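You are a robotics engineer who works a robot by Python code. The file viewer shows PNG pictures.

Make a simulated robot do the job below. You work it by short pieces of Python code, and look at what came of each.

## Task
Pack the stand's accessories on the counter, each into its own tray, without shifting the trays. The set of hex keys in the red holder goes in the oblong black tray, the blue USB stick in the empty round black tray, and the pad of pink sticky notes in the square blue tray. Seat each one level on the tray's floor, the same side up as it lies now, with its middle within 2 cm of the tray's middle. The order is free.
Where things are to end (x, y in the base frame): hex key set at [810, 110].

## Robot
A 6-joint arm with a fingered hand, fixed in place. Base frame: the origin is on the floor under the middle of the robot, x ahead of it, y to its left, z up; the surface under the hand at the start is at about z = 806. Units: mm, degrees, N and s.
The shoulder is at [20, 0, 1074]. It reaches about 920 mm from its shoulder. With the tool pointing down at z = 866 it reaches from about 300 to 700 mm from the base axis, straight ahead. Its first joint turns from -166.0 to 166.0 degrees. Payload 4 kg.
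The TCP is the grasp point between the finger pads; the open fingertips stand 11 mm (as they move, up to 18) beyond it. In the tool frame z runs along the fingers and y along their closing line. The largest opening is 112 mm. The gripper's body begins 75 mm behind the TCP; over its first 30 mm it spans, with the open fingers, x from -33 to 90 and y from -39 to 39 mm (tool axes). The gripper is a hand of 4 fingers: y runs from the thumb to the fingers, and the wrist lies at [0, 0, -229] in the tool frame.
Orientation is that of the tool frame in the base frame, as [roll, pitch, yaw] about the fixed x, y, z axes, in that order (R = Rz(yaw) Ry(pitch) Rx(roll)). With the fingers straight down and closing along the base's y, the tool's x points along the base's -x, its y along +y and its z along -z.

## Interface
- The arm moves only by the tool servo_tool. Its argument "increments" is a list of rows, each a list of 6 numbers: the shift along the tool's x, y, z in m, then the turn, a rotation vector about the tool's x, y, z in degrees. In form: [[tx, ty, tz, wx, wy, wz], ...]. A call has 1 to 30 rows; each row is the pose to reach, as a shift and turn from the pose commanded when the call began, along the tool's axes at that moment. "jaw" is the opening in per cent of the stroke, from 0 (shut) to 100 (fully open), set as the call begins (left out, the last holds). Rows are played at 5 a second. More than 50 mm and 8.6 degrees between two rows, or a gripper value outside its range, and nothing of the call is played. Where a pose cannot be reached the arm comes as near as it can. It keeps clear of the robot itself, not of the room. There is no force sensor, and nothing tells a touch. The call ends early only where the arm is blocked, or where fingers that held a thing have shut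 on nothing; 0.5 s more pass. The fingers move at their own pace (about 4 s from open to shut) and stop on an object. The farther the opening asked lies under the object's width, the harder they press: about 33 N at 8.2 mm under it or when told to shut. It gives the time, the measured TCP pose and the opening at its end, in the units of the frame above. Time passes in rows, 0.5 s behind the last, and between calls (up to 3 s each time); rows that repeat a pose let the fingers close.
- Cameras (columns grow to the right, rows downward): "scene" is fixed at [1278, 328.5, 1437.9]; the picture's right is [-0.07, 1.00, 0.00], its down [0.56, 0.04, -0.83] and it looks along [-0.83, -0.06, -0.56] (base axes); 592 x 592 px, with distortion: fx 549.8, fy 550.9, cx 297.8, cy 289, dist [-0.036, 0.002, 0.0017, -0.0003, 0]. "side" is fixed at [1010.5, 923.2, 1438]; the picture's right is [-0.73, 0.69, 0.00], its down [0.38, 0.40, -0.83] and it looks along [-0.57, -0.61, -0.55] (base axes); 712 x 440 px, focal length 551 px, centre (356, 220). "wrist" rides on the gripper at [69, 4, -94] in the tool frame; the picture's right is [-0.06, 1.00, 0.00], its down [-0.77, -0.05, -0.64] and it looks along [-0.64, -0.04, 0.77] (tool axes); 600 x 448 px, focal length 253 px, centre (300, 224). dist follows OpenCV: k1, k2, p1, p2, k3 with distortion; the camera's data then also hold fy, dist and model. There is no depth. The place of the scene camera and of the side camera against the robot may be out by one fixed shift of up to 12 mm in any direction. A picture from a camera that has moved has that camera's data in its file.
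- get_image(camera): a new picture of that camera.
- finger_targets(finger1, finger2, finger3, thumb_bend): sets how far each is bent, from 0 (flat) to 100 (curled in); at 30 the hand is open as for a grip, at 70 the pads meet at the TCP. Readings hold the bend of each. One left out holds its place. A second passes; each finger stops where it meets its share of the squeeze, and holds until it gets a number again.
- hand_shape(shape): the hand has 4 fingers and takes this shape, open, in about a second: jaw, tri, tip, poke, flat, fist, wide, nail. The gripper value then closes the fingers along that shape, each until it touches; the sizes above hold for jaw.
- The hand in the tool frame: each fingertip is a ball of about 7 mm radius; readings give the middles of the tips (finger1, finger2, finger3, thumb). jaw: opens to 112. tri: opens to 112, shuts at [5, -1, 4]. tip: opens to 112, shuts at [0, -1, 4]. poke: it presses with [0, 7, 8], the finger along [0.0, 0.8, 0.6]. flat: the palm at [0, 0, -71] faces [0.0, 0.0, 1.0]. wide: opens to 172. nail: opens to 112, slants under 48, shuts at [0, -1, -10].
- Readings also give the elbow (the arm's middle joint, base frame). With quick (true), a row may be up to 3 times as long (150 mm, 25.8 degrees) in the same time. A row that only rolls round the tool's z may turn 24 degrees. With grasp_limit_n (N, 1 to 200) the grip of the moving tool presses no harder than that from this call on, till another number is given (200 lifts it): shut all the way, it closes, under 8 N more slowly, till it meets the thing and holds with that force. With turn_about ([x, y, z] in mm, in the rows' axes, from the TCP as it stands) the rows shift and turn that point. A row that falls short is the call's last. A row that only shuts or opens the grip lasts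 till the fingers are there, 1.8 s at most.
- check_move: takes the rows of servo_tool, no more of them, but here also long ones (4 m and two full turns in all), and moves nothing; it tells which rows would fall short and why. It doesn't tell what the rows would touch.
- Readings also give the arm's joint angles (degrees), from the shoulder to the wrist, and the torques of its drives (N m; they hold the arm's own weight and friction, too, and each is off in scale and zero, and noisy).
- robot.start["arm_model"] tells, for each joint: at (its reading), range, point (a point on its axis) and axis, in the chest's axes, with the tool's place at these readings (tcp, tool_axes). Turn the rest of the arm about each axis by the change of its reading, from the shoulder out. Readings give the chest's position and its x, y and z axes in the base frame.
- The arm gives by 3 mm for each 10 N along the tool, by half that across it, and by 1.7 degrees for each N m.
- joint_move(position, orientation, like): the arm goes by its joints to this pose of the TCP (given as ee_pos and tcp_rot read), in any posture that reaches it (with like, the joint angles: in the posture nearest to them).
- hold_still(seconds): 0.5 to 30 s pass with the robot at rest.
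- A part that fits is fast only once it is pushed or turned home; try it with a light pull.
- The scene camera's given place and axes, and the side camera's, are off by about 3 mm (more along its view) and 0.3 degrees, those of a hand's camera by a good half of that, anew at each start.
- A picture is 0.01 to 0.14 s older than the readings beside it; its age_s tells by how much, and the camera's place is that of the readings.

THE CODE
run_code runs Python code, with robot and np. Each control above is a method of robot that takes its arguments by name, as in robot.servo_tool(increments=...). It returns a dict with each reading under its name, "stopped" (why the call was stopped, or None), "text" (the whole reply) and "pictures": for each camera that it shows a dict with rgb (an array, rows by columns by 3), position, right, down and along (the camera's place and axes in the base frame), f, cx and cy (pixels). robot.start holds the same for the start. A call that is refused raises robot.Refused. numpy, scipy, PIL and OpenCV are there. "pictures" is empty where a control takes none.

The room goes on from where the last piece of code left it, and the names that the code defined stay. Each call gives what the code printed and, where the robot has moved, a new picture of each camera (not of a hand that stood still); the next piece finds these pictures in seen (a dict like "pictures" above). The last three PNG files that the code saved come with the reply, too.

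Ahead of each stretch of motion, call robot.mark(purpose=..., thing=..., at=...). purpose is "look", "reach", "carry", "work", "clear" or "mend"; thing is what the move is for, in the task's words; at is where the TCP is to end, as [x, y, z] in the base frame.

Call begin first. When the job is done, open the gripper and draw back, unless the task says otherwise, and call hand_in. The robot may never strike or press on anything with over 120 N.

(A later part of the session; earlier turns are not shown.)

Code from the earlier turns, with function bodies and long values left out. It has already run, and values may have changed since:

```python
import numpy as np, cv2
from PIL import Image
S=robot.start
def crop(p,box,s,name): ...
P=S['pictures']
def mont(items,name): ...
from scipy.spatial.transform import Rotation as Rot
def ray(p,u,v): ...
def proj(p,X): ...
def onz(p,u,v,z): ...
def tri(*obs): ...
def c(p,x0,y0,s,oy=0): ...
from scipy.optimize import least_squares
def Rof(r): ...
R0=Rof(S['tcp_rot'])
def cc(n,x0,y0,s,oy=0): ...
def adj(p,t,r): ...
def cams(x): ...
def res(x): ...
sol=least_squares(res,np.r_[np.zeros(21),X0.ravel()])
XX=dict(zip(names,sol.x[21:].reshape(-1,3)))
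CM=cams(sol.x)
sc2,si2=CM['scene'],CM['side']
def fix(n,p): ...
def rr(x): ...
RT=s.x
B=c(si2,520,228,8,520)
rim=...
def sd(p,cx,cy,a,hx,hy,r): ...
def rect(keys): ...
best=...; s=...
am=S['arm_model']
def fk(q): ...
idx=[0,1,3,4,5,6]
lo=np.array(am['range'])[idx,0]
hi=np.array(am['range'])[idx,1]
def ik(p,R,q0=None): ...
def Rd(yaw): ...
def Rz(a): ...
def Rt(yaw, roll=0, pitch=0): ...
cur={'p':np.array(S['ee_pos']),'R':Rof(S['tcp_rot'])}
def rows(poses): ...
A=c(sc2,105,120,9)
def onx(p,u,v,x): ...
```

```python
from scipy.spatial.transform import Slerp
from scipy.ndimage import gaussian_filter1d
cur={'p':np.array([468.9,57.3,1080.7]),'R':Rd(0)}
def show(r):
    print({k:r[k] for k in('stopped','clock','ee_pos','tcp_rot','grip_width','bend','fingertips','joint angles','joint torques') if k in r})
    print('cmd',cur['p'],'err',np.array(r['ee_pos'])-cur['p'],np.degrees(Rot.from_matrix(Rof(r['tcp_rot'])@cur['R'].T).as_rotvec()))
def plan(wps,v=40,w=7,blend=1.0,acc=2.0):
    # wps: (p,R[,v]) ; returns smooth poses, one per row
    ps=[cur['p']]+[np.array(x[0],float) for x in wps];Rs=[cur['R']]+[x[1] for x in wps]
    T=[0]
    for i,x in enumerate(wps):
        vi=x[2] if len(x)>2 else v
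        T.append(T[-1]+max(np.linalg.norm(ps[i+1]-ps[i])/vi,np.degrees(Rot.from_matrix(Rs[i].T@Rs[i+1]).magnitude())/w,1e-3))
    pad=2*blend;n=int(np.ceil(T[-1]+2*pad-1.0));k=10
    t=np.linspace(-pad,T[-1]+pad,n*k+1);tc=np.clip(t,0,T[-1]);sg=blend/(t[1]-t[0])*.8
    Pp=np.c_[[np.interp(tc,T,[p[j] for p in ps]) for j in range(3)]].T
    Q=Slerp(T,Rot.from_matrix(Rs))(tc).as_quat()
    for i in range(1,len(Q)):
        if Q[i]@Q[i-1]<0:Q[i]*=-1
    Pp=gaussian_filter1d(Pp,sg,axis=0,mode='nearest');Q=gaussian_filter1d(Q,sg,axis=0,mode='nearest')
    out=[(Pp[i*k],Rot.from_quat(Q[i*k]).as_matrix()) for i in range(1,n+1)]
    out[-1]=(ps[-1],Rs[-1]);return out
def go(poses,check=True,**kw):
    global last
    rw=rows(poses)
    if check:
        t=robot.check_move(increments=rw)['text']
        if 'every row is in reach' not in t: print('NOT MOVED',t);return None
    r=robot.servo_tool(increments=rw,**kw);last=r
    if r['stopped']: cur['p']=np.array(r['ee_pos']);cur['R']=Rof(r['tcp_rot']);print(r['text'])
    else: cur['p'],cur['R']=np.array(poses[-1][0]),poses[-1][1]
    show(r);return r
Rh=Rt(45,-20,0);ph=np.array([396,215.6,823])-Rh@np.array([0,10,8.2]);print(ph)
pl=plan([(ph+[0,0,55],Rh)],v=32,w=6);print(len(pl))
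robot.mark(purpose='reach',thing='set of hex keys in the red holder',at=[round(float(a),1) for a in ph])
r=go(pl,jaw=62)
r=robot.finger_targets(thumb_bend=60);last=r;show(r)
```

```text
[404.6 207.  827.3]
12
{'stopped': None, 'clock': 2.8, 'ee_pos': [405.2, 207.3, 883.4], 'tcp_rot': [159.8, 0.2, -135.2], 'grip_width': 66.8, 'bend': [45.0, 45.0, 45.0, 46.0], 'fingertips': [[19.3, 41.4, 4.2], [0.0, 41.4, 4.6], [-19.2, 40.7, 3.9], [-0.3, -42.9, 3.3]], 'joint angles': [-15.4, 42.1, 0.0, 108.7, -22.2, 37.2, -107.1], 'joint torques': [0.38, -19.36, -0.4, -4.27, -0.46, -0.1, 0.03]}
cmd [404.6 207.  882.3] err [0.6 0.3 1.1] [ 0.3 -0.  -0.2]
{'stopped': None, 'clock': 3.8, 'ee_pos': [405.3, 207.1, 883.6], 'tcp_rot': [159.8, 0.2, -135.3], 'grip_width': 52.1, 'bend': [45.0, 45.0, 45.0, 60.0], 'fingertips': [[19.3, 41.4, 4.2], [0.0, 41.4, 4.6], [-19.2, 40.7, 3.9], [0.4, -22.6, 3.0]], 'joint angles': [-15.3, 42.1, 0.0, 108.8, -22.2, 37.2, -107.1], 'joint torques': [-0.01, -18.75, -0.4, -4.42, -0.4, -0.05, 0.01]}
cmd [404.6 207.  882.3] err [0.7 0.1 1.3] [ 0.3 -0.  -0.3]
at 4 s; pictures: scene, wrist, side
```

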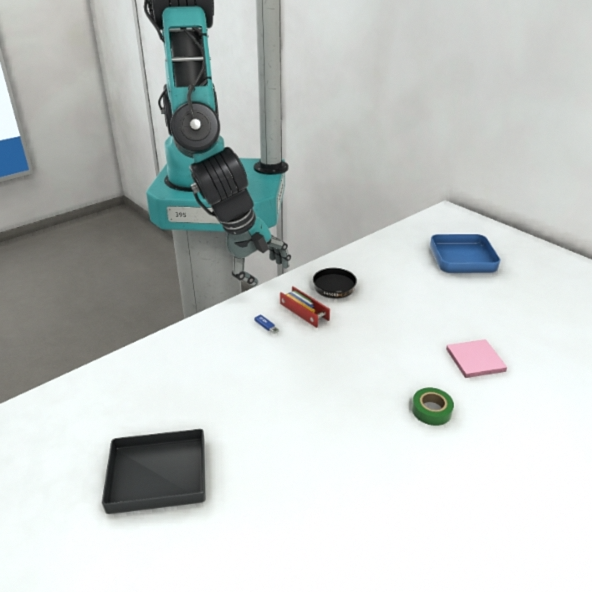

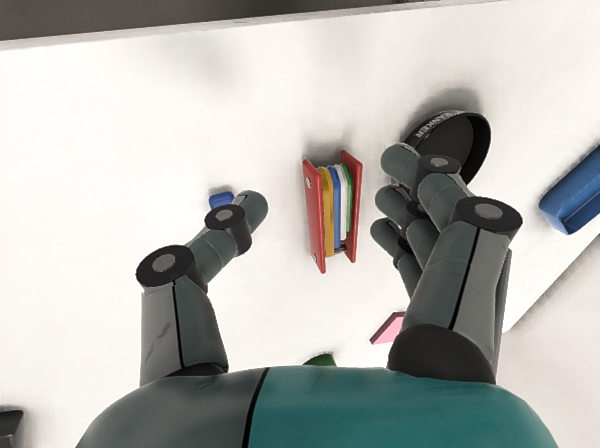

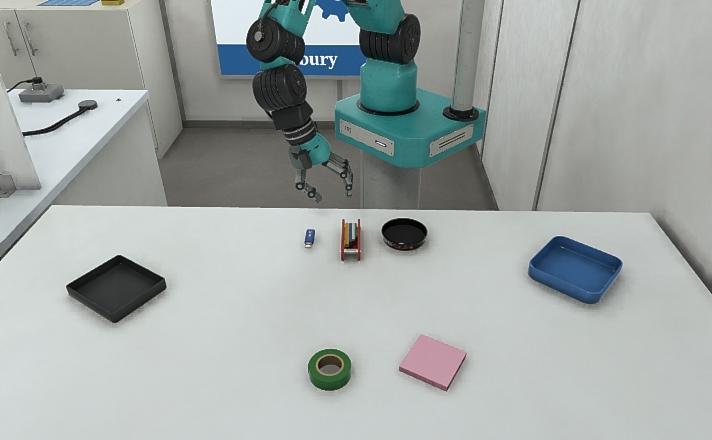

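```python
def cur_pics(): return {n:fix(n,seen[n]) for n in seen}
Q1=cur_pics();r1=last
mont([(Q1['scene'],(225,235,365,340),8)],'a.png')
mont([(Q1['side'],(280,140,400,270),8)],'b.png')
mont([(Q1['wrist'],(280,135,400,285),7)],'c.png')
for n in('scene','side'):
    d=np.abs(cv2.GaussianBlur(Q1[n]['rgb'].astype(float),(3,3),0)-cv2.GaussianBlur(P[n]['rgb'].astype(float),(3,3),0)).max(2)>35
    k,l,st,ce=cv2.connectedComponentsWithStats(d.astype(np.uint8));print(n,[s.tolist() for s in st[1:] if s[4]>12])
```

```text
scene [[104, 0, 227, 331, 21029], [147, 5, 3, 9, 18], [164, 96, 4, 4, 13], [183, 110, 3, 7, 18]]
side [[211, 0, 105, 132, 8064], [342, 0, 57, 35, 692], [400, 0, 9, 14, 91], [402, 15, 4, 5, 16], [416, 25, 6, 29, 53], [358, 28, 3, 14, 26], [252, 76, 6, 10, 44], [250, 85, 3, 8, 14], [285, 129, 24, 9, 67], [288, 130, 48, 60, 1128], [339, 159, 11, 20, 98], [351, 174, 2, 8, 15], [345, 184, 7, 7, 28], [308, 188, 9, 10, 57], [316, 204, 55, 61, 1790]]
at 4 s; pictures: a.png, b.png, c.png
```

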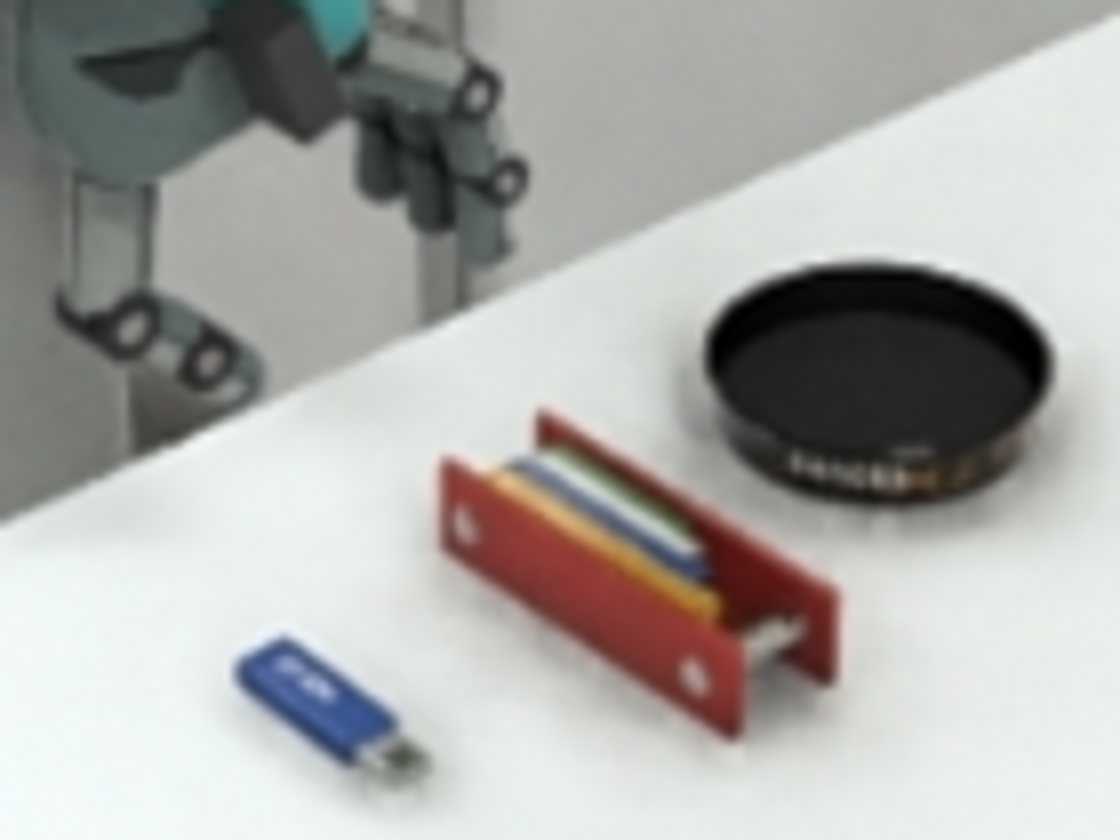

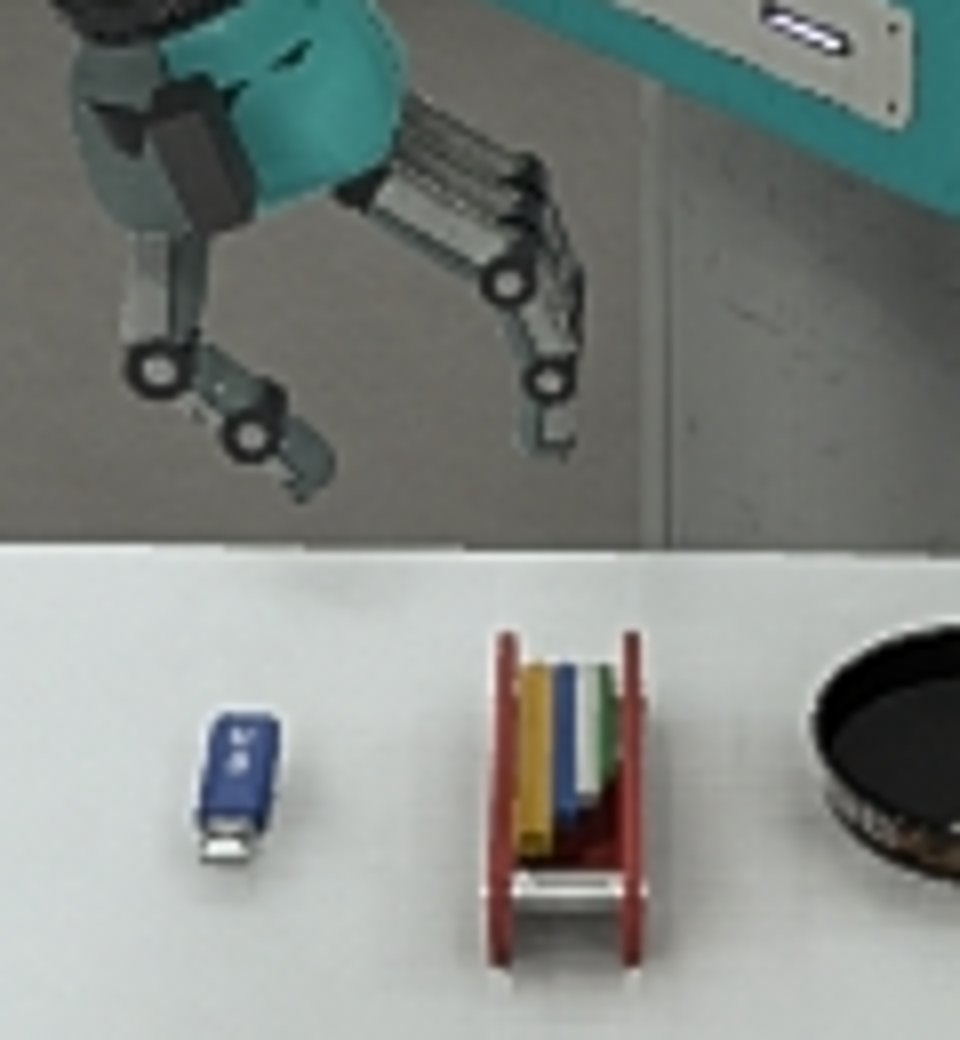

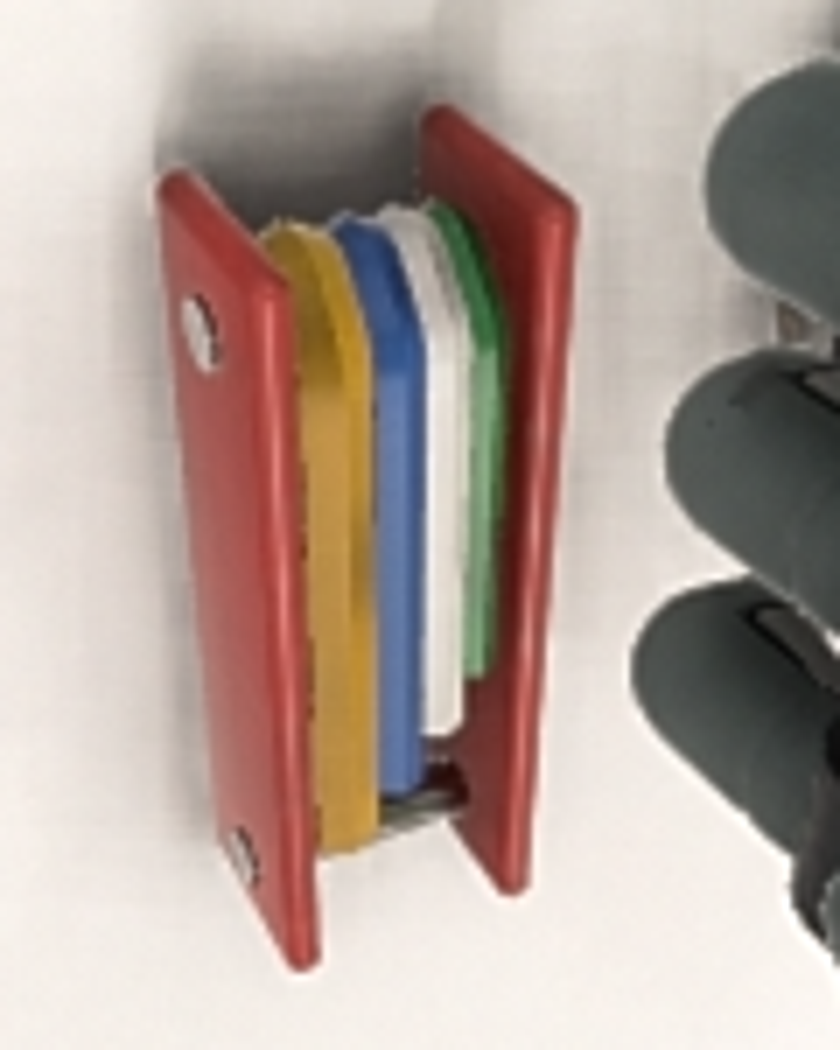

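```python
A=c(Q1['scene'],225,235,8);B=c(Q1['side'],280,140,8);C=c(Q1['wrist'],280,135,7)
H=[]
for obs in [[A(447,457),B(506,632),C(268,285)],[A(543,408),B(632,632),C(558,203)],[A(833,593),B(633,875),C(512,895)],[A(738,648),B(498,875),C(303,970)]]:
    X,e=tri(*obs);H.append(X);print(X,e,tri(*obs[:2])[0],onz(*obs[2],832.5))
for obs in [[A(445,548),C(175,168)],[A(735,742),B(499,968)],[A(829,688),B(632,968)]]: print(tri(*obs))
print(onz(*C(175,168),805.5),onz(*C(440,102),805.5))
H=np.array(H);print(H.mean(0),[(np.linalg.norm(H[(i+1)%4]-H[i]).round(1),np.degrees(np.arctan2(*(H[(i+1)%4]-H[i])[1::-1])).round(1)) for i in range(4)])
Rn=Rof(r1['tcp_rot']);pn=np.array(r1['ee_pos'])
def ontool(o,x,pn=pn,Rn=Rn):
    o_,d=ray(*o);o_=Rn.T@(o_-pn);d=Rn.T@d;return o_+d*(x-o_[0])/d[0]
W=Q1['wrist']
for n,o,x in [('tPIP',B(158,370),-10),('tDIP',B(250,436),-9),('ttip',B(303,457),0),('tnail',B(300,498),0),('fPIP',B(507,283),-28),('fDIP',B(549,381),-27),('ftip',B(547,432),-19),('tPIP',(W,163,262.5),10),('tDIP',(W,225,215.5),9),('fPIP',(W,488,211),28),('fDIP',(W,439,162.5),27)]: print(n,ontool(o,x))
for n,a,b in [('tPIP',(133,326),(158,370)),('tDIP',(208,360),(250,436)),('fPIP',(482,90),(507,283)),('fDIP',(507,180),(549,381))]:
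    X,e=tri(A(*a),B(*b));print(n,Rn.T@(X-pn),e)
```

```text
[395.4 241.1 832.2] [1.1, 0.4, 1.1] [395.6 241.7 832.8] [395.9 239.8 832.5]
[372.3 262.8 832.1] [1.2, 0.4, 1.0] [372.6 263.4 832.9] [372.9 261.2 832.5]
[444.4 337.3 833.1] [0.6, 1.0, 1.0] [442.6 337.  832. ] [445.5 337.6 832.5]
[467.1 315.9 833. ] [0.4, 1.1, 1.1] [465.5 315.7 832. ] [468.3 315.7 832.5]
(array([395. , 240.4, 805.5]), [0.4, 0.4])
(array([465.7, 315.6, 804.9]), [0.1, 0.1])
(array([443. , 337. , 804.6]), [0.0, 0.0])
[395.1 240.  805.5] [372.3 262.  805.5]
[419.8 289.3 832.6] [(np.float64(31.7), np.float64(136.8)), (np.float64(103.7), np.float64(46.0)), (np.float64(31.3), np.float64(-43.3)), (np.float64(103.6), np.float64(-133.8))]
tPIP [-10.  -43.4 -35.6]
tDIP [ -9.  -29.8 -10.5]
ttip [  0.  -22.6   4.1]
tnail [  0.  -27.9  15. ]
fPIP [-28.   50.2 -38.9]
fDIP [-27.   49.9 -10.2]
ftip [-19.   42.4   7.2]
tPIP [ 10.  -44.5 -38.9]
tDIP [  9.  -30.2 -14.2]
fPIP [ 28.   47.9 -43.1]
fDIP [ 27.   48.  -14.5]
tPIP [-10.3 -43.1 -36.1] [0.3, 0.3]
tDIP [ -8.3 -29.7 -10.6] [0.5, 0.5]
fPIP [-29.6  51.1 -40.6] [0.9, 0.9]
fDIP [-26.8  50.1 -10.7] [0.5, 0.5]
at 4 s; pictures: none, as the robot has not moved
```

```python
HX=np.array([420,289,805.5]);hy=46.2
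robot.mark(purpose='reach',thing='set of hex keys in the red holder',at=[426,283,833])
r=robot.finger_targets(finger1=0,finger2=0,finger3=0,thumb_bend=52);show(r)
Rh=Rt(hy,-21,0)
r=go(plan([(np.array([424,285,872]),Rh)],v=25))
```

```text
{'stopped': None, 'clock': 5.1, 'ee_pos': [405.3, 207.1, 883.6], 'tcp_rot': [159.8, 0.2, -135.3], 'grip_width': 99.1, 'bend': [11.0, 11.0, 11.0, 43.0], 'fingertips': [[19.4, 78.8, -5.6], [0.3, 78.4, -5.4], [-19.8, 78.6, -4.8], [-0.2, -32.3, 4.0]], 'joint angles': [-15.3, 42.1, 0.0, 108.8, -22.2, 37.2, -107.1], 'joint torques': [-0.03, -18.83, -0.41, -4.42, -0.41, -0.01, 0.02]}
cmd [404.6 207.  882.3] err [0.7 0.1 1.3] [ 0.3 -0.  -0.3]
{'stopped': None, 'clock': 6.7, 'ee_pos': [423.0, 284.0, 871.4], 'tcp_rot': [159.0, -0.1, -133.8], 'grip_width': 106.3, 'bend': [0.0, 0.0, 0.0, 43.0], 'fingertips': [[19.7, 86.2, -11.1], [-0.1, 86.8, -11.9], [-18.9, 87.5, -11.8], [-0.3, -32.5, 2.7]], 'joint angles': [-22.4, 48.4, 0.0, 96.6, -25.7, 41.0, -97.7], 'joint torques': [0.38, -21.15, -0.61, -4.9, -0.51, -0.16, 0.03]}
cmd [424. 285. 872.] err [-1.  -1.  -0.6] [-0.1  0.1 -0. ]
at 7 s; pictures: scene, wrist, side
```

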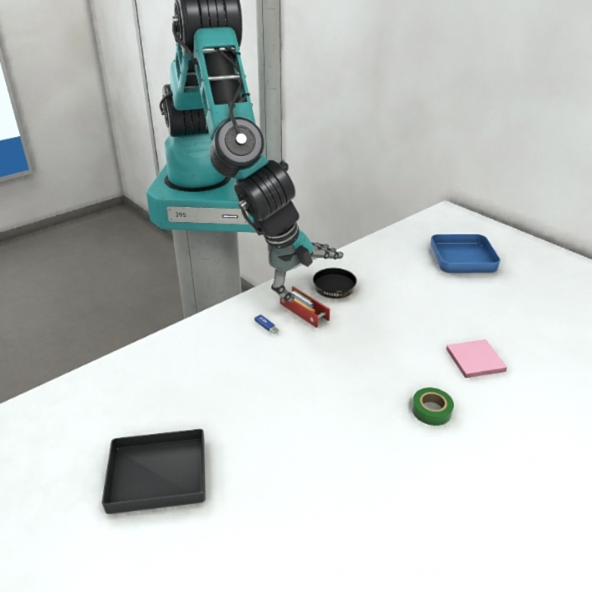

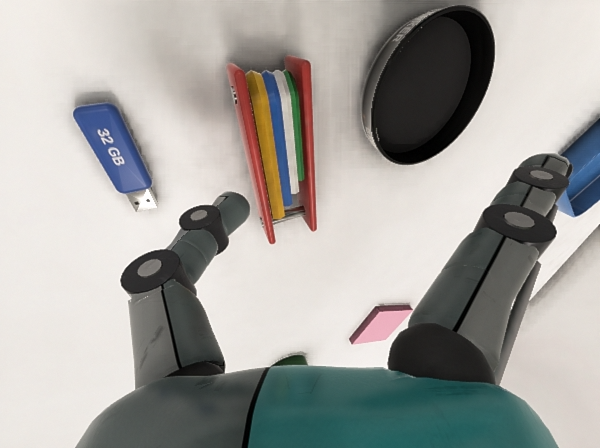

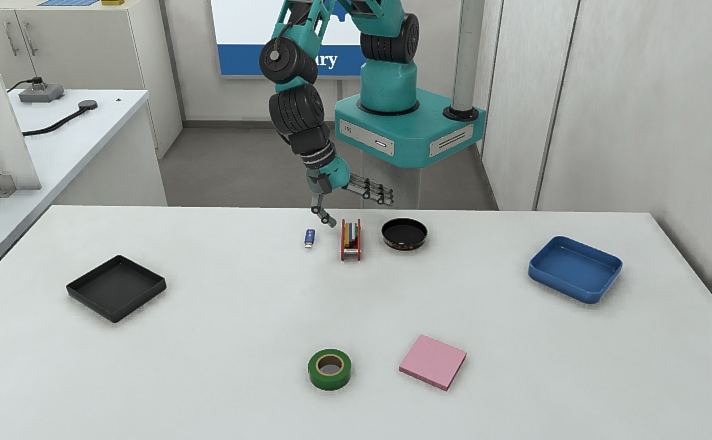

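```python
Q2=cur_pics();r2=last
r=robot.hand_shape(shape='flat');last=r;show(r)
mont([(Q2['wrist'],(210,45,340,255),5)],'a.png')
mont([(Q2['wrist'],(60,90,180,225),8)],'b.png')
mont([(Q2['wrist'],(350,0,510,175),6)],'c.png')
```

```text
{'stopped': None, 'clock': 7.6, 'ee_pos': [423.1, 283.7, 871.7], 'tcp_rot': [159.0, 0.1, -133.8], 'grip_width': 0.0, 'bend': [61.0, 51.0, 61.0, 30.0], 'fingertips': [[19.2, 11.4, 12.8], [-0.6, 26.9, 14.4], [-18.6, 11.6, 13.9], [0.0, 18.1, 1.4]], 'joint angles': [-22.4, 48.3, 0.0, 96.6, -25.7, 40.9, -97.8], 'joint torques': [-0.01, -21.25, -0.46, -4.89, -0.43, -0.01, 0.03]}
cmd [424. 285. 872.] err [-0.9 -1.3 -0.3] [ 0.1 -0.1  0. ]
at 8 s; pictures: scene, wrist, side, a.png, b.png, c.png
```

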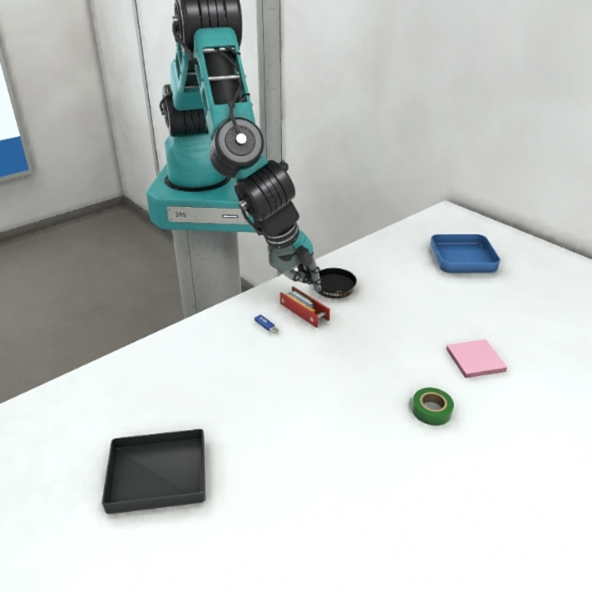

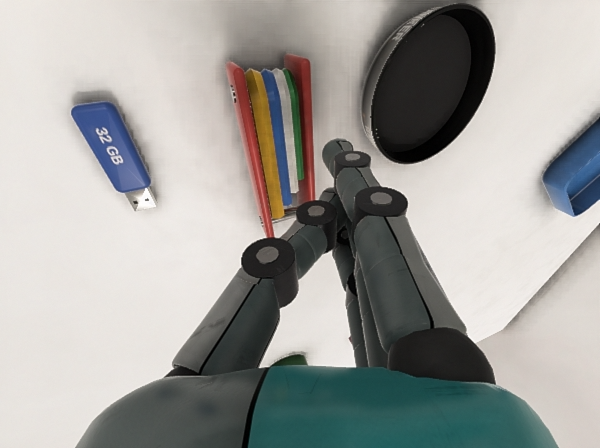

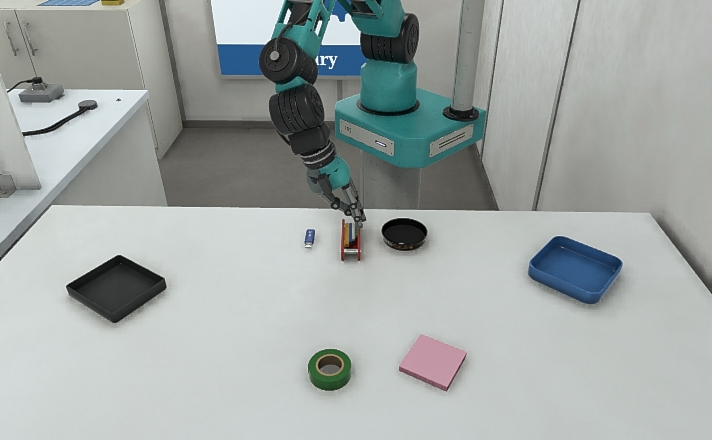

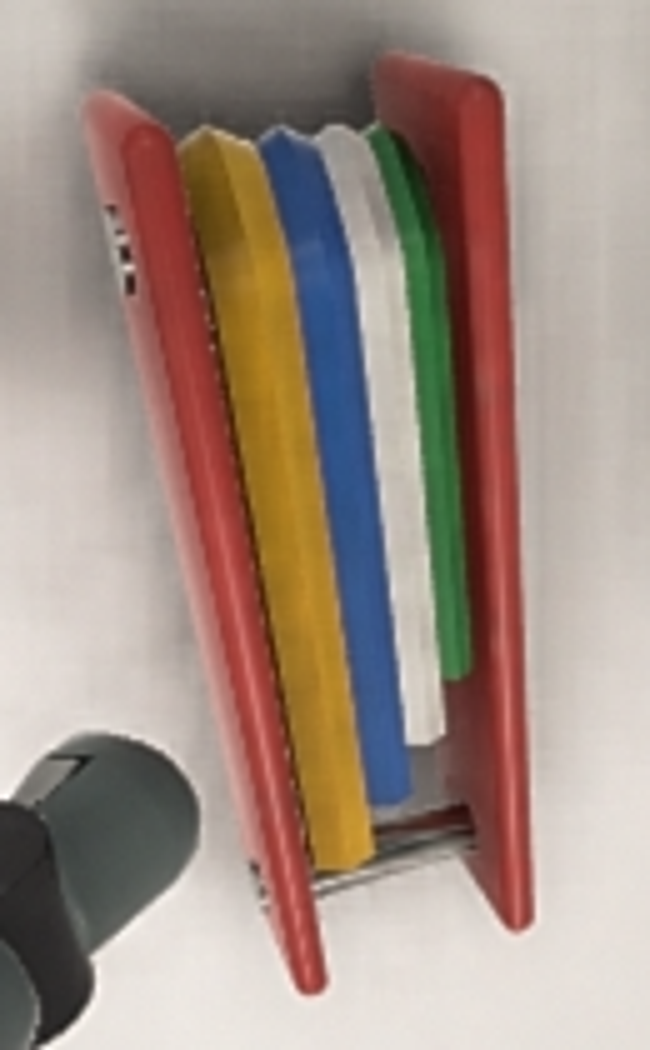

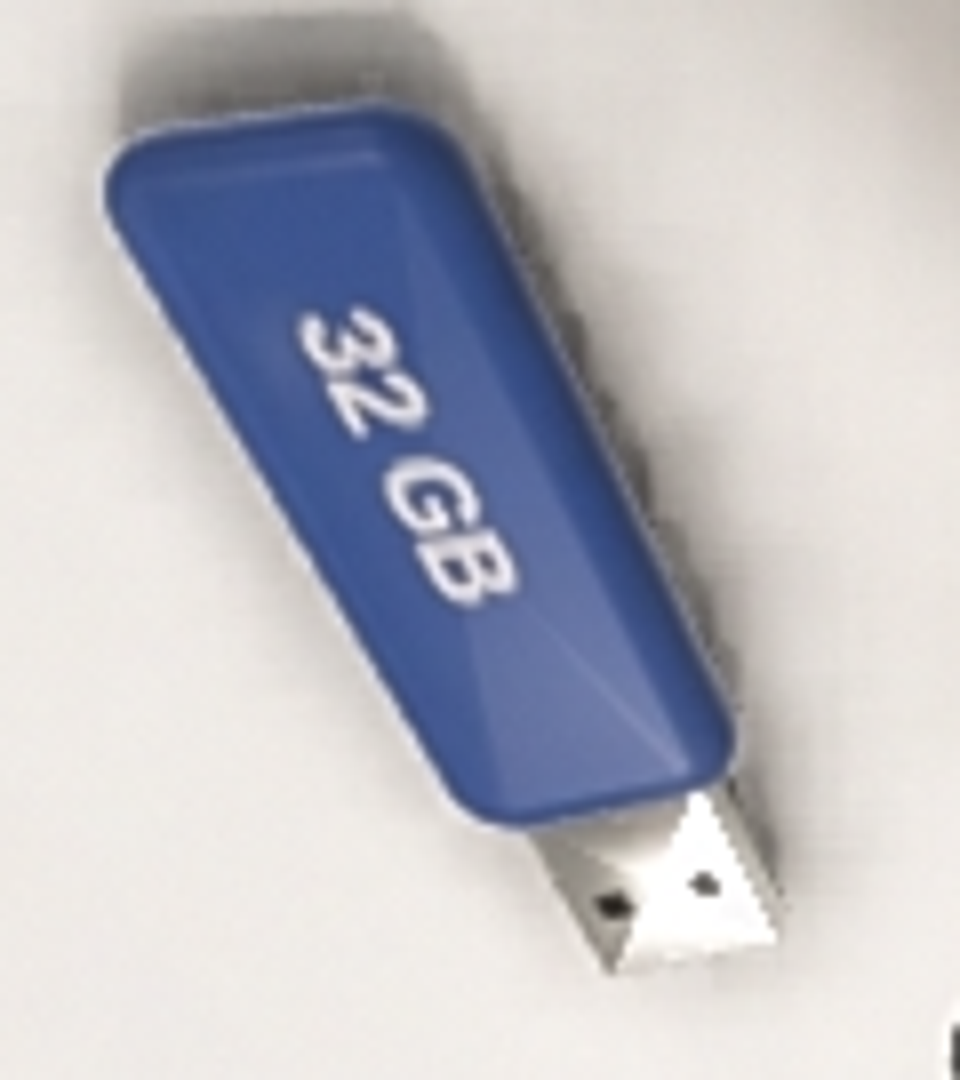

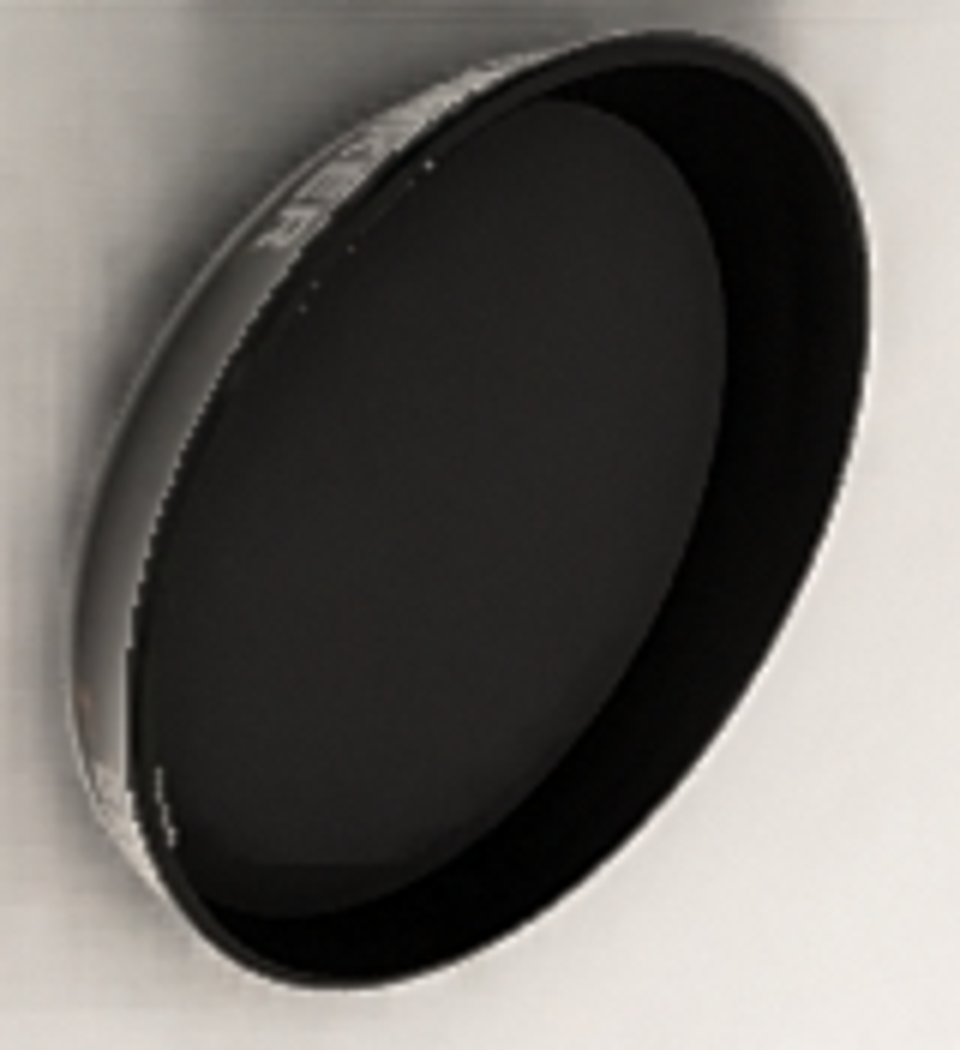

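```python
r=robot.finger_targets(thumb_bend=38);last=r;show(r)
C1=c(Q1['wrist'],280,135,7);C2=c(Q2['wrist'],210,45,5)
for a,b in [((268,285),(146,132)),((558,203),(482,85)),((512,895),(517,932)),((303,970),(311,995)),((175,168),(102,88)),((440,102),(394,50))]:
    print(tri(C1(*a),C2(*b)),onz(*C2(*b),833),onz(*C2(*b),805.5))
print('outer edges',onz(*C2(507,150),831.5),onz(*C2(534,900),831.5))
U=c(Q2['wrist'],60,90,8);C0=c(CM['wrist'],390,0,8)
for a,b in [((613,905),(402,700)),((704,883),(441,670)),((610,974),(402,745)),((778,938),(472,682)),((405,460),(312,530))]: print('usb',tri(U(*a),C0(*b)),onz(*U(*a),812))
for a in [(105,190),(160,300),(450,795),(520,828),(690,790),(737,730),(600,430),(465,150),(370,100),(180,128)]: print(onz(*U(*a),810.5))
T=c(Q2['wrist'],350,0,6)
rimw=[T(*q) for q in [(670,30),(800,90),(870,300),(825,530),(700,770),(520,935),(345,992),(200,925),(128,700),(175,470),(300,250),(480,100)]]
for z in (822,824,826):
    s=least_squares(lambda x:[np.linalg.norm(onz(*o,z)[:2]-x[:2])-x[2] for o in rimw],[328,346,46]);print(z,s.x,s.fun)
fl=[T(*q) for q in [(550,100),(660,150),(725,330),(690,560),(580,760),(420,885),(280,918)]]
for z in (806,808,810):
    s=least_squares(lambda x:[np.linalg.norm(onz(*o,z)[:2]-x[:2])-x[2] for o in fl],[328,346,46]);print('floor',z,s.x,s.fun)
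```

```text
{'stopped': None, 'clock': 8.9, 'ee_pos': [423.1, 283.7, 871.7], 'tcp_rot': [159.0, 0.1, -133.8], 'grip_width': 24.7, 'bend': [64.0, 62.0, 64.0, 37.0], 'fingertips': [[18.7, 8.3, 11.7], [0.2, 9.7, 13.0], [-18.1, 8.6, 12.4], [0.1, -27.8, 8.2]], 'joint angles': [-22.4, 48.4, 0.0, 96.6, -25.7, 40.9, -97.8], 'joint torques': [0.15, -20.97, -0.56, -4.82, -0.41, -0.08, 0.01]}
cmd [424. 285. 872.] err [-0.9 -1.3 -0.3] [ 0.1 -0.1  0. ]
(array([395.4, 238.9, 833.9]), [0.4, 0.4]) [395.  239.2 833. ] [394.6 244.8 805.5]
(array([372.7, 260.5, 833.5]), [0.3, 0.3]) [372.3 260.8 833. ] [367.  271.1 805.5]
(array([444.3, 334.8, 834.4]), [0.2, 0.2]) [444.7 336.3 833. ] [455.  362.9 805.5]
(array([467. , 313.9, 833.9]), [0.3, 0.3]) [467.2 314.6 833. ] [482.3 336.5 805.5]
(array([394.6, 238.8, 807.7]), [0.3, 0.3]) [394.7 234.6 833. ] [394.2 239.2 805.5]
(array([372.1, 260.1, 808.3]), [0.3, 0.3]) [375.8 252.5 833. ] [371.3 261.1 805.5]
outer edges [374.2 267.  831.5] [439.6 336.  831.5]
usb (array([484.8, 234. , 816.8]), [0.0, 0.0]) [487.7 234.7 812. ]
usb (array([480.5, 238.3, 817.3]), [0.3, 0.3]) [483.2 239.  812. ]
usb (array([491.7, 236.6, 814.9]), [0.2, 0.2]) [493.4 236.8 812. ]
usb (array([482.8, 244.3, 816.4]), [0.2, 0.2]) [485.3 245.1 812. ]
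usb (array([459.8, 212.7, 819.1]), [0.1, 0.1]) [462.9 212.6 812. ]
[456.4 195.3 810.5]
[461.  199.3 810.5]
[485.  223.1 810.5]
[485.4 227.6 810.5]
[477.4 235.4 810.5]
[471.5 235.9 810.5]
[455.7 220.6 810.5]
[443.7 208.4 810.5]
[443.9 203.7 810.5]
[450.9 197.  810.5]
822 [326.7 348.6  47.2] [-0.2 -0.5 -0.3 -0.2  1.2  0.4 -0.5 -1.3  0.2  1.   0.9 -0.6]
824 [327.7 346.6  46.5] [-0.2 -0.5 -0.3 -0.2  1.2  0.4 -0.5 -1.3  0.2  0.9  0.9 -0.6]
826 [328.8 344.7  45.8] [-0.2 -0.5 -0.3 -0.2  1.2  0.4 -0.5 -1.3  0.2  0.9  0.9 -0.6]
floor 806 [325.  352.4  42.9] [ 0.7 -0.1 -1.1 -0.1  1.3 -0.3 -0.4]
floor 808 [325.9 350.6  42.3] [ 0.7 -0.1 -1.1 -0.1  1.3 -0.3 -0.4]
floor 810 [326.8 348.8  41.8] [ 0.7 -0.1 -1.1 -0.1  1.3 -0.3 -0.4]
at 9 s; pictures: scene, wrist, side
```

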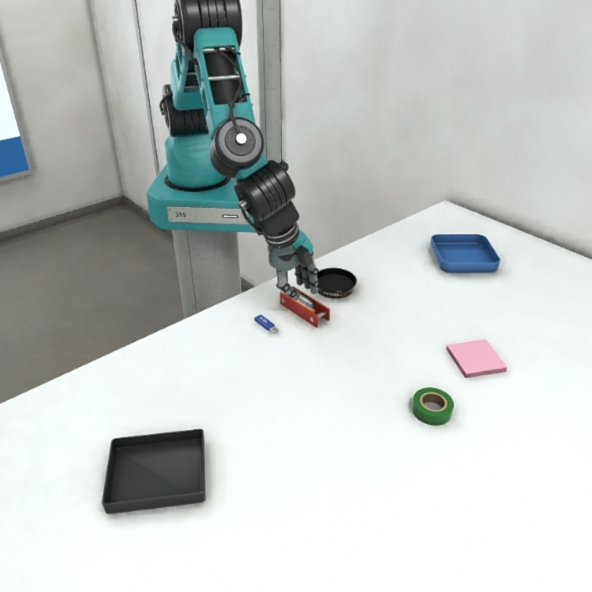

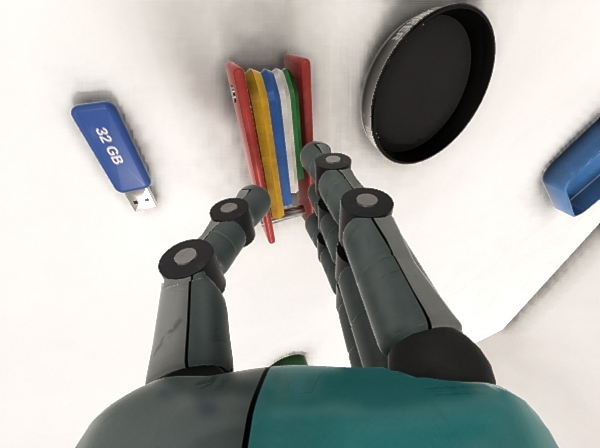

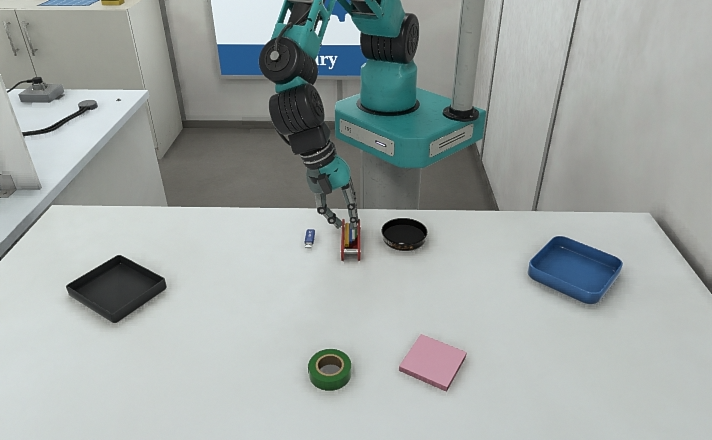

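```python
g=robot.get_image(camera='wrist');print(g['text'][:900])
t=robot.check_move(increments=[[0,0,0,0,0,0]]);print(t['text'])
Image.fromarray(g['pictures']['wrist']['rgb']).save('a.png')
```

```text
taken
every row is in reach
fingertips at the last pose, as now bent (base frame): [[403.0, 279.0, 864.0], [414.0, 295.0, 864.0], [429.0, 307.0, 864.0], [440.0, 269.0, 855.0]]
at 9 s; pictures: scene, wrist, side, a.png
```

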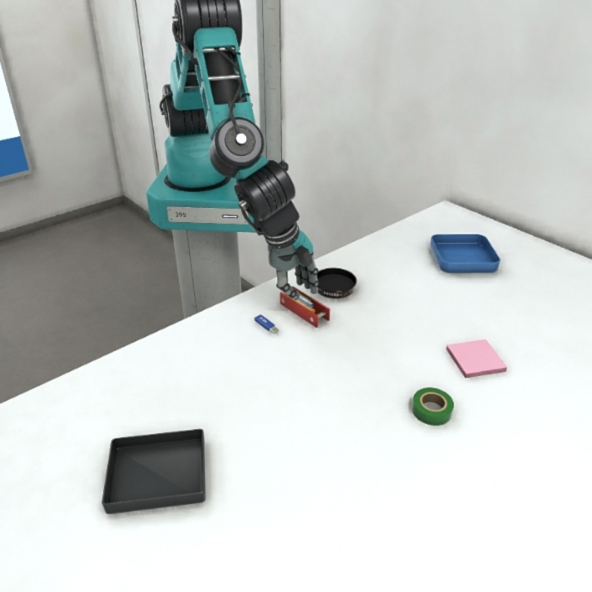

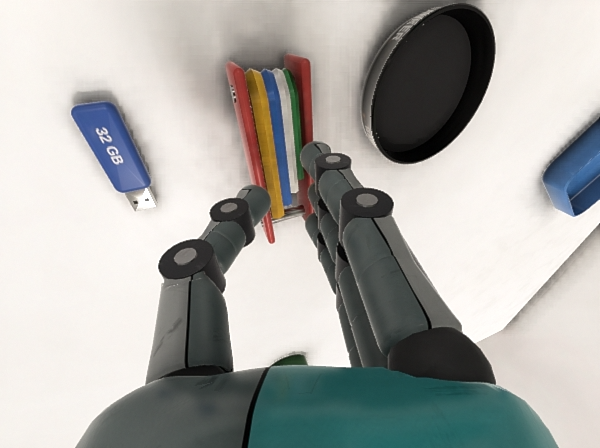

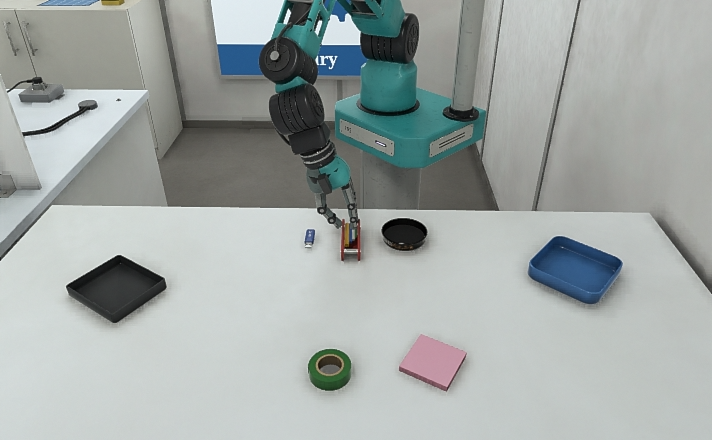

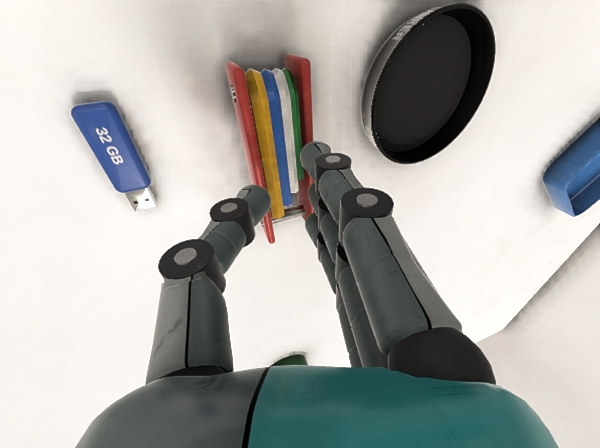

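```python
HX=np.array([419.8,287.6,0]);uh=Rz(hy)[:,0];vh=Rz(hy)[:,1];Z=np.array([0,0,1.])
ph=HX-3*uh+25.8*vh+830.3*Z-Rh@np.array([0,8.3,12.2]);print(ph)
robot.mark(purpose='reach',thing='set of hex keys in the red holder',at=[round(float(a),1) for a in ph])
r=go(plan([(ph+4*vh+34*Z,Rh)],v=10))
```

```text
[407.9 294.9 838.7]
{'stopped': None, 'clock': 10.3, 'ee_pos': [406.5, 297.4, 872.9], 'tcp_rot': [159.0, 0.1, -133.8], 'grip_width': 49.2, 'bend': [64.0, 62.0, 64.0, 40.0], 'fingertips': [[18.7, 8.3, 11.7], [0.2, 9.7, 13.0], [-18.1, 8.6, 12.4], [0.3, -53.7, 2.9]], 'joint angles': [-24.6, 47.3, 0.0, 99.0, -25.4, 38.8, -96.3], 'joint torques': [0.09, -20.08, -0.36, -5.19, -0.51, 0.01, 0.06]}
cmd [405.  297.7 872.7] err [ 1.5 -0.3  0.2] [ 0.1 -0.1  0. ]
at 10 s; pictures: scene, wrist, side
```

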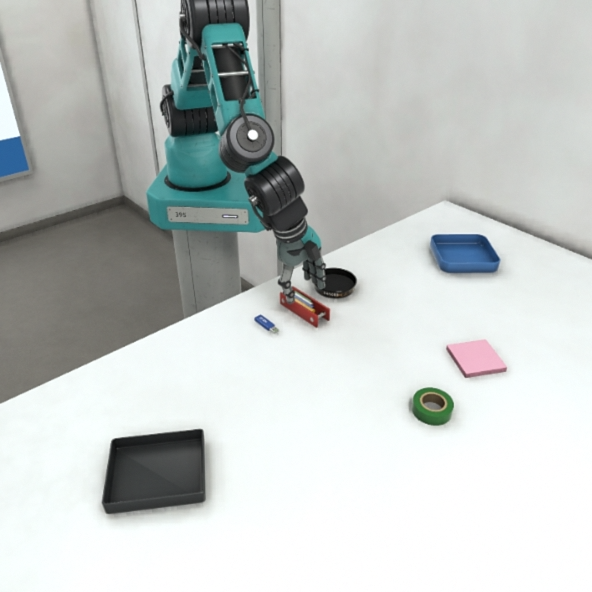

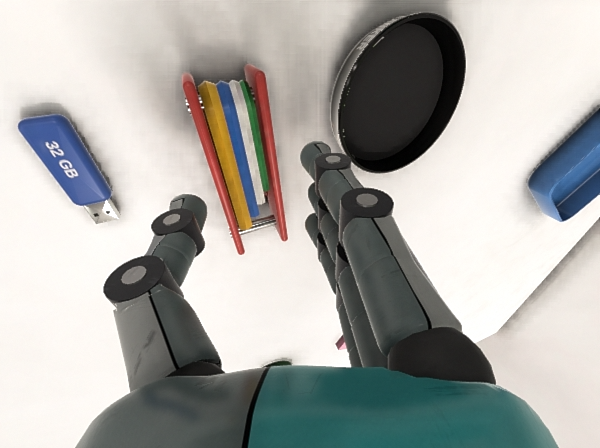

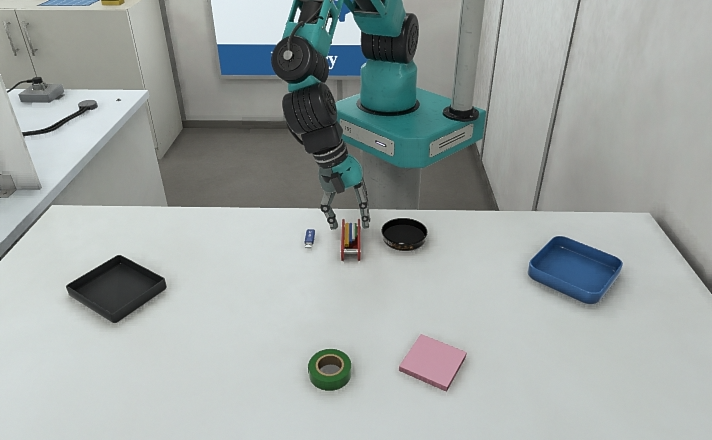

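```python
Q3=cur_pics();r3=last;W=Q3['wrist']
def uv(X): X=np.array(X)-HX;return np.array([X@uh,X@vh,X[2]])
for q in [(187.5,76),(259,71),(285,240.5),(241,254)]: print(uv(onz(W,*q,833)))
def tipsw(r): return np.array(r['ee_pos'])+np.array(r['fingertips'])@Rof(r['tcp_rot']).T
print([uv(t) for t in tipsw(last)])
r=go(plan([(ph+3.5*vh+12*Z,Rh),(ph,Rh,7)],v=12))
print([uv(t) for t in tipsw(last)])
```

```text
[-55.2 -14.9 833. ]
[-53.5  15.3 833. ]
[ 51.5  16.2 833. ]
[ 51.4 -15.6 833. ]
[array([-20.8,  28.3, 864.9]), array([ -2.3,  30.1, 864.2]), array([ 16. ,  28.9, 864.4]), array([ -2.4, -32.7, 850.9])]
{'stopped': None, 'clock': 11.9, 'ee_pos': [407.1, 294.8, 839.2], 'tcp_rot': [159.0, 0.1, -133.8], 'grip_width': 49.2, 'bend': [64.0, 62.0, 64.0, 40.0], 'fingertips': [[18.7, 8.3, 11.7], [0.2, 9.7, 13.0], [-18.1, 8.6, 12.4], [0.3, -53.7, 2.9]], 'joint angles': [-24.5, 51.1, 0.0, 99.0, -24.2, 35.6, -98.4], 'joint torques': [-0.13, -21.27, -0.4, -4.35, -0.33, -0.14, 0.02]}
cmd [407.9 294.9 838.7] err [-0.8 -0.1  0.5] [ 0.1 -0.1  0. ]
[array([-22.3,  26.1, 831.2]), array([ -3.8,  27.9, 830.5]), array([ 14.5,  26.6, 830.7]), array([ -3.9, -34.9, 817.2])]
at 12 s; pictures: scene, wrist, side
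```

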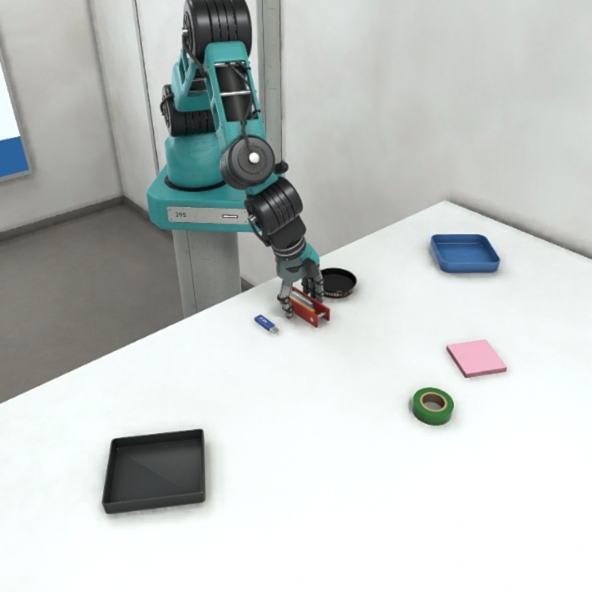

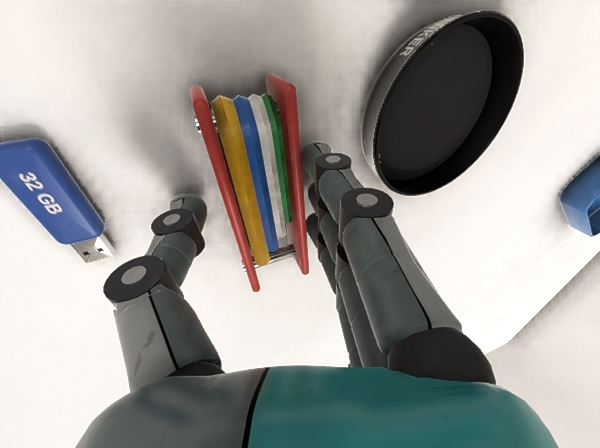

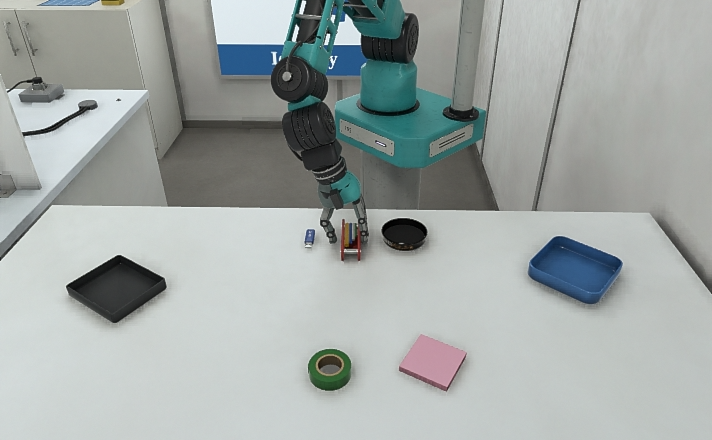

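```python
Q4=cur_pics();r4=last
r=robot.finger_targets(thumb_bend=52);last=r;show(r)
print([uv(t) for t in tipsw(last)])
```

```text
{'stopped': None, 'clock': 12.9, 'ee_pos': [406.8, 294.8, 838.7], 'tcp_rot': [159.0, -0.1, -133.9], 'grip_width': 36.1, 'bend': [61.0, 61.0, 61.0, 45.0], 'fingertips': [[19.3, 13.3, 12.7], [-0.1, 12.9, 12.9], [-19.2, 12.9, 12.6], [0.4, -34.9, 2.1]], 'joint angles': [-24.5, 51.1, 0.0, 99.0, -24.2, 35.5, -98.4], 'joint torques': [-0.02, -21.43, -0.43, -4.98, -0.63, -0.01, 0.04]}
cmd [407.9 294.9 838.7] err [-1.1 -0.1 -0. ] [-0.1  0.1 -0.1]
[array([-23.1,  31.4, 831.6]), array([ -3.7,  31. , 831.3]), array([ 15.4,  30.9, 831.5]), array([ -4.3, -17.5, 824.2])]
at 13 s; pictures: scene, wrist, side
```

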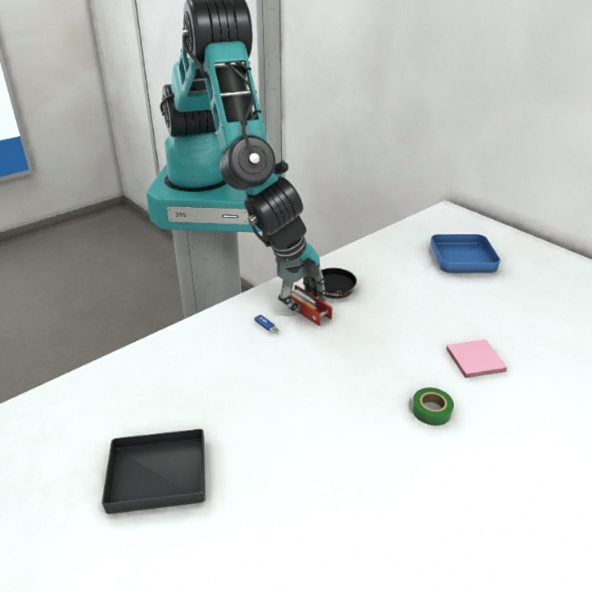

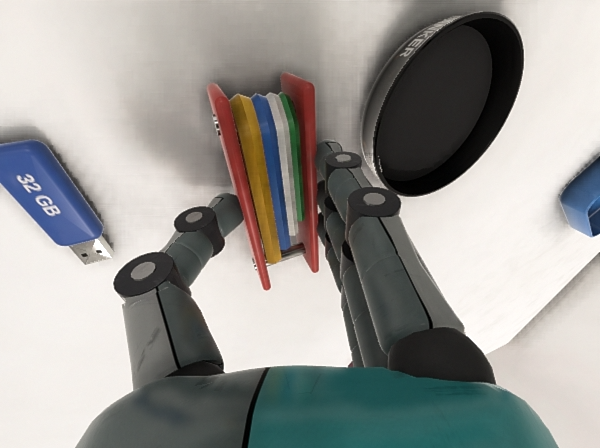

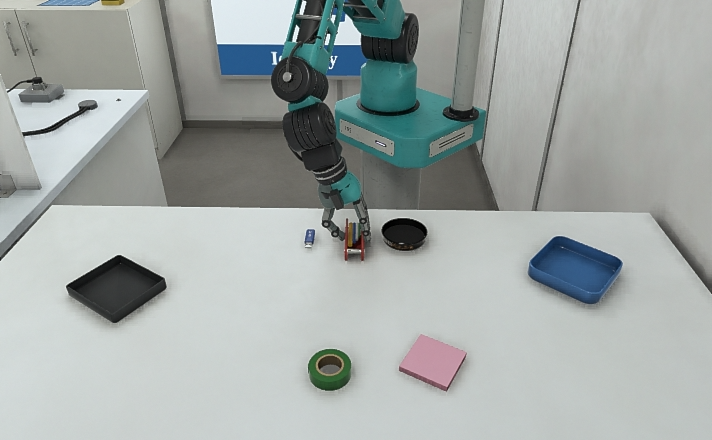

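```python
Q5=cur_pics();r5=last
robot.mark(purpose='carry',thing='set of hex keys in the red holder',at=[812,112,840])
r=go(plan([(cur['p']+[0,0,25],Rh),(cur['p']+[12,-4,55],Rz(-4)@Rh)],v=14))
w=robot.get_image(camera='wrist')['pictures']['wrist']
ims=[np.array(Image.fromarray(x['rgb']).crop((180,55,350,305)).resize((680,1000),Image.BICUBIC)) for x in (Q5['wrist'],w)]
Image.fromarray(np.hstack(ims)).save('a.png')
mont([(Q4['wrist'],(180,55,350,305),4)],'b.png')
```

```text
{'stopped': None, 'clock': 14.7, 'ee_pos': [419.7, 290.3, 893.6], 'tcp_rot': [158.9, 0.0, -137.8], 'grip_width': 35.6, 'bend': [62.0, 61.0, 62.0, 45.0], 'fingertips': [[19.0, 12.1, 13.3], [-0.2, 11.9, 12.7], [-19.6, 12.6, 12.8], [0.4, -34.9, 2.1]], 'joint angles': [-22.9, 45.5, 0.0, 97.7, -26.7, 40.8, -92.3], 'joint torques': [-0.23, -21.43, -0.31, -5.23, -0.51, -0.18, 0.05]}
cmd [419.9 290.9 893.7] err [-0.2 -0.6 -0.1] [0.1 0.1 0. ]
at 15 s; pictures: scene, wrist, side, a.png, b.png
```

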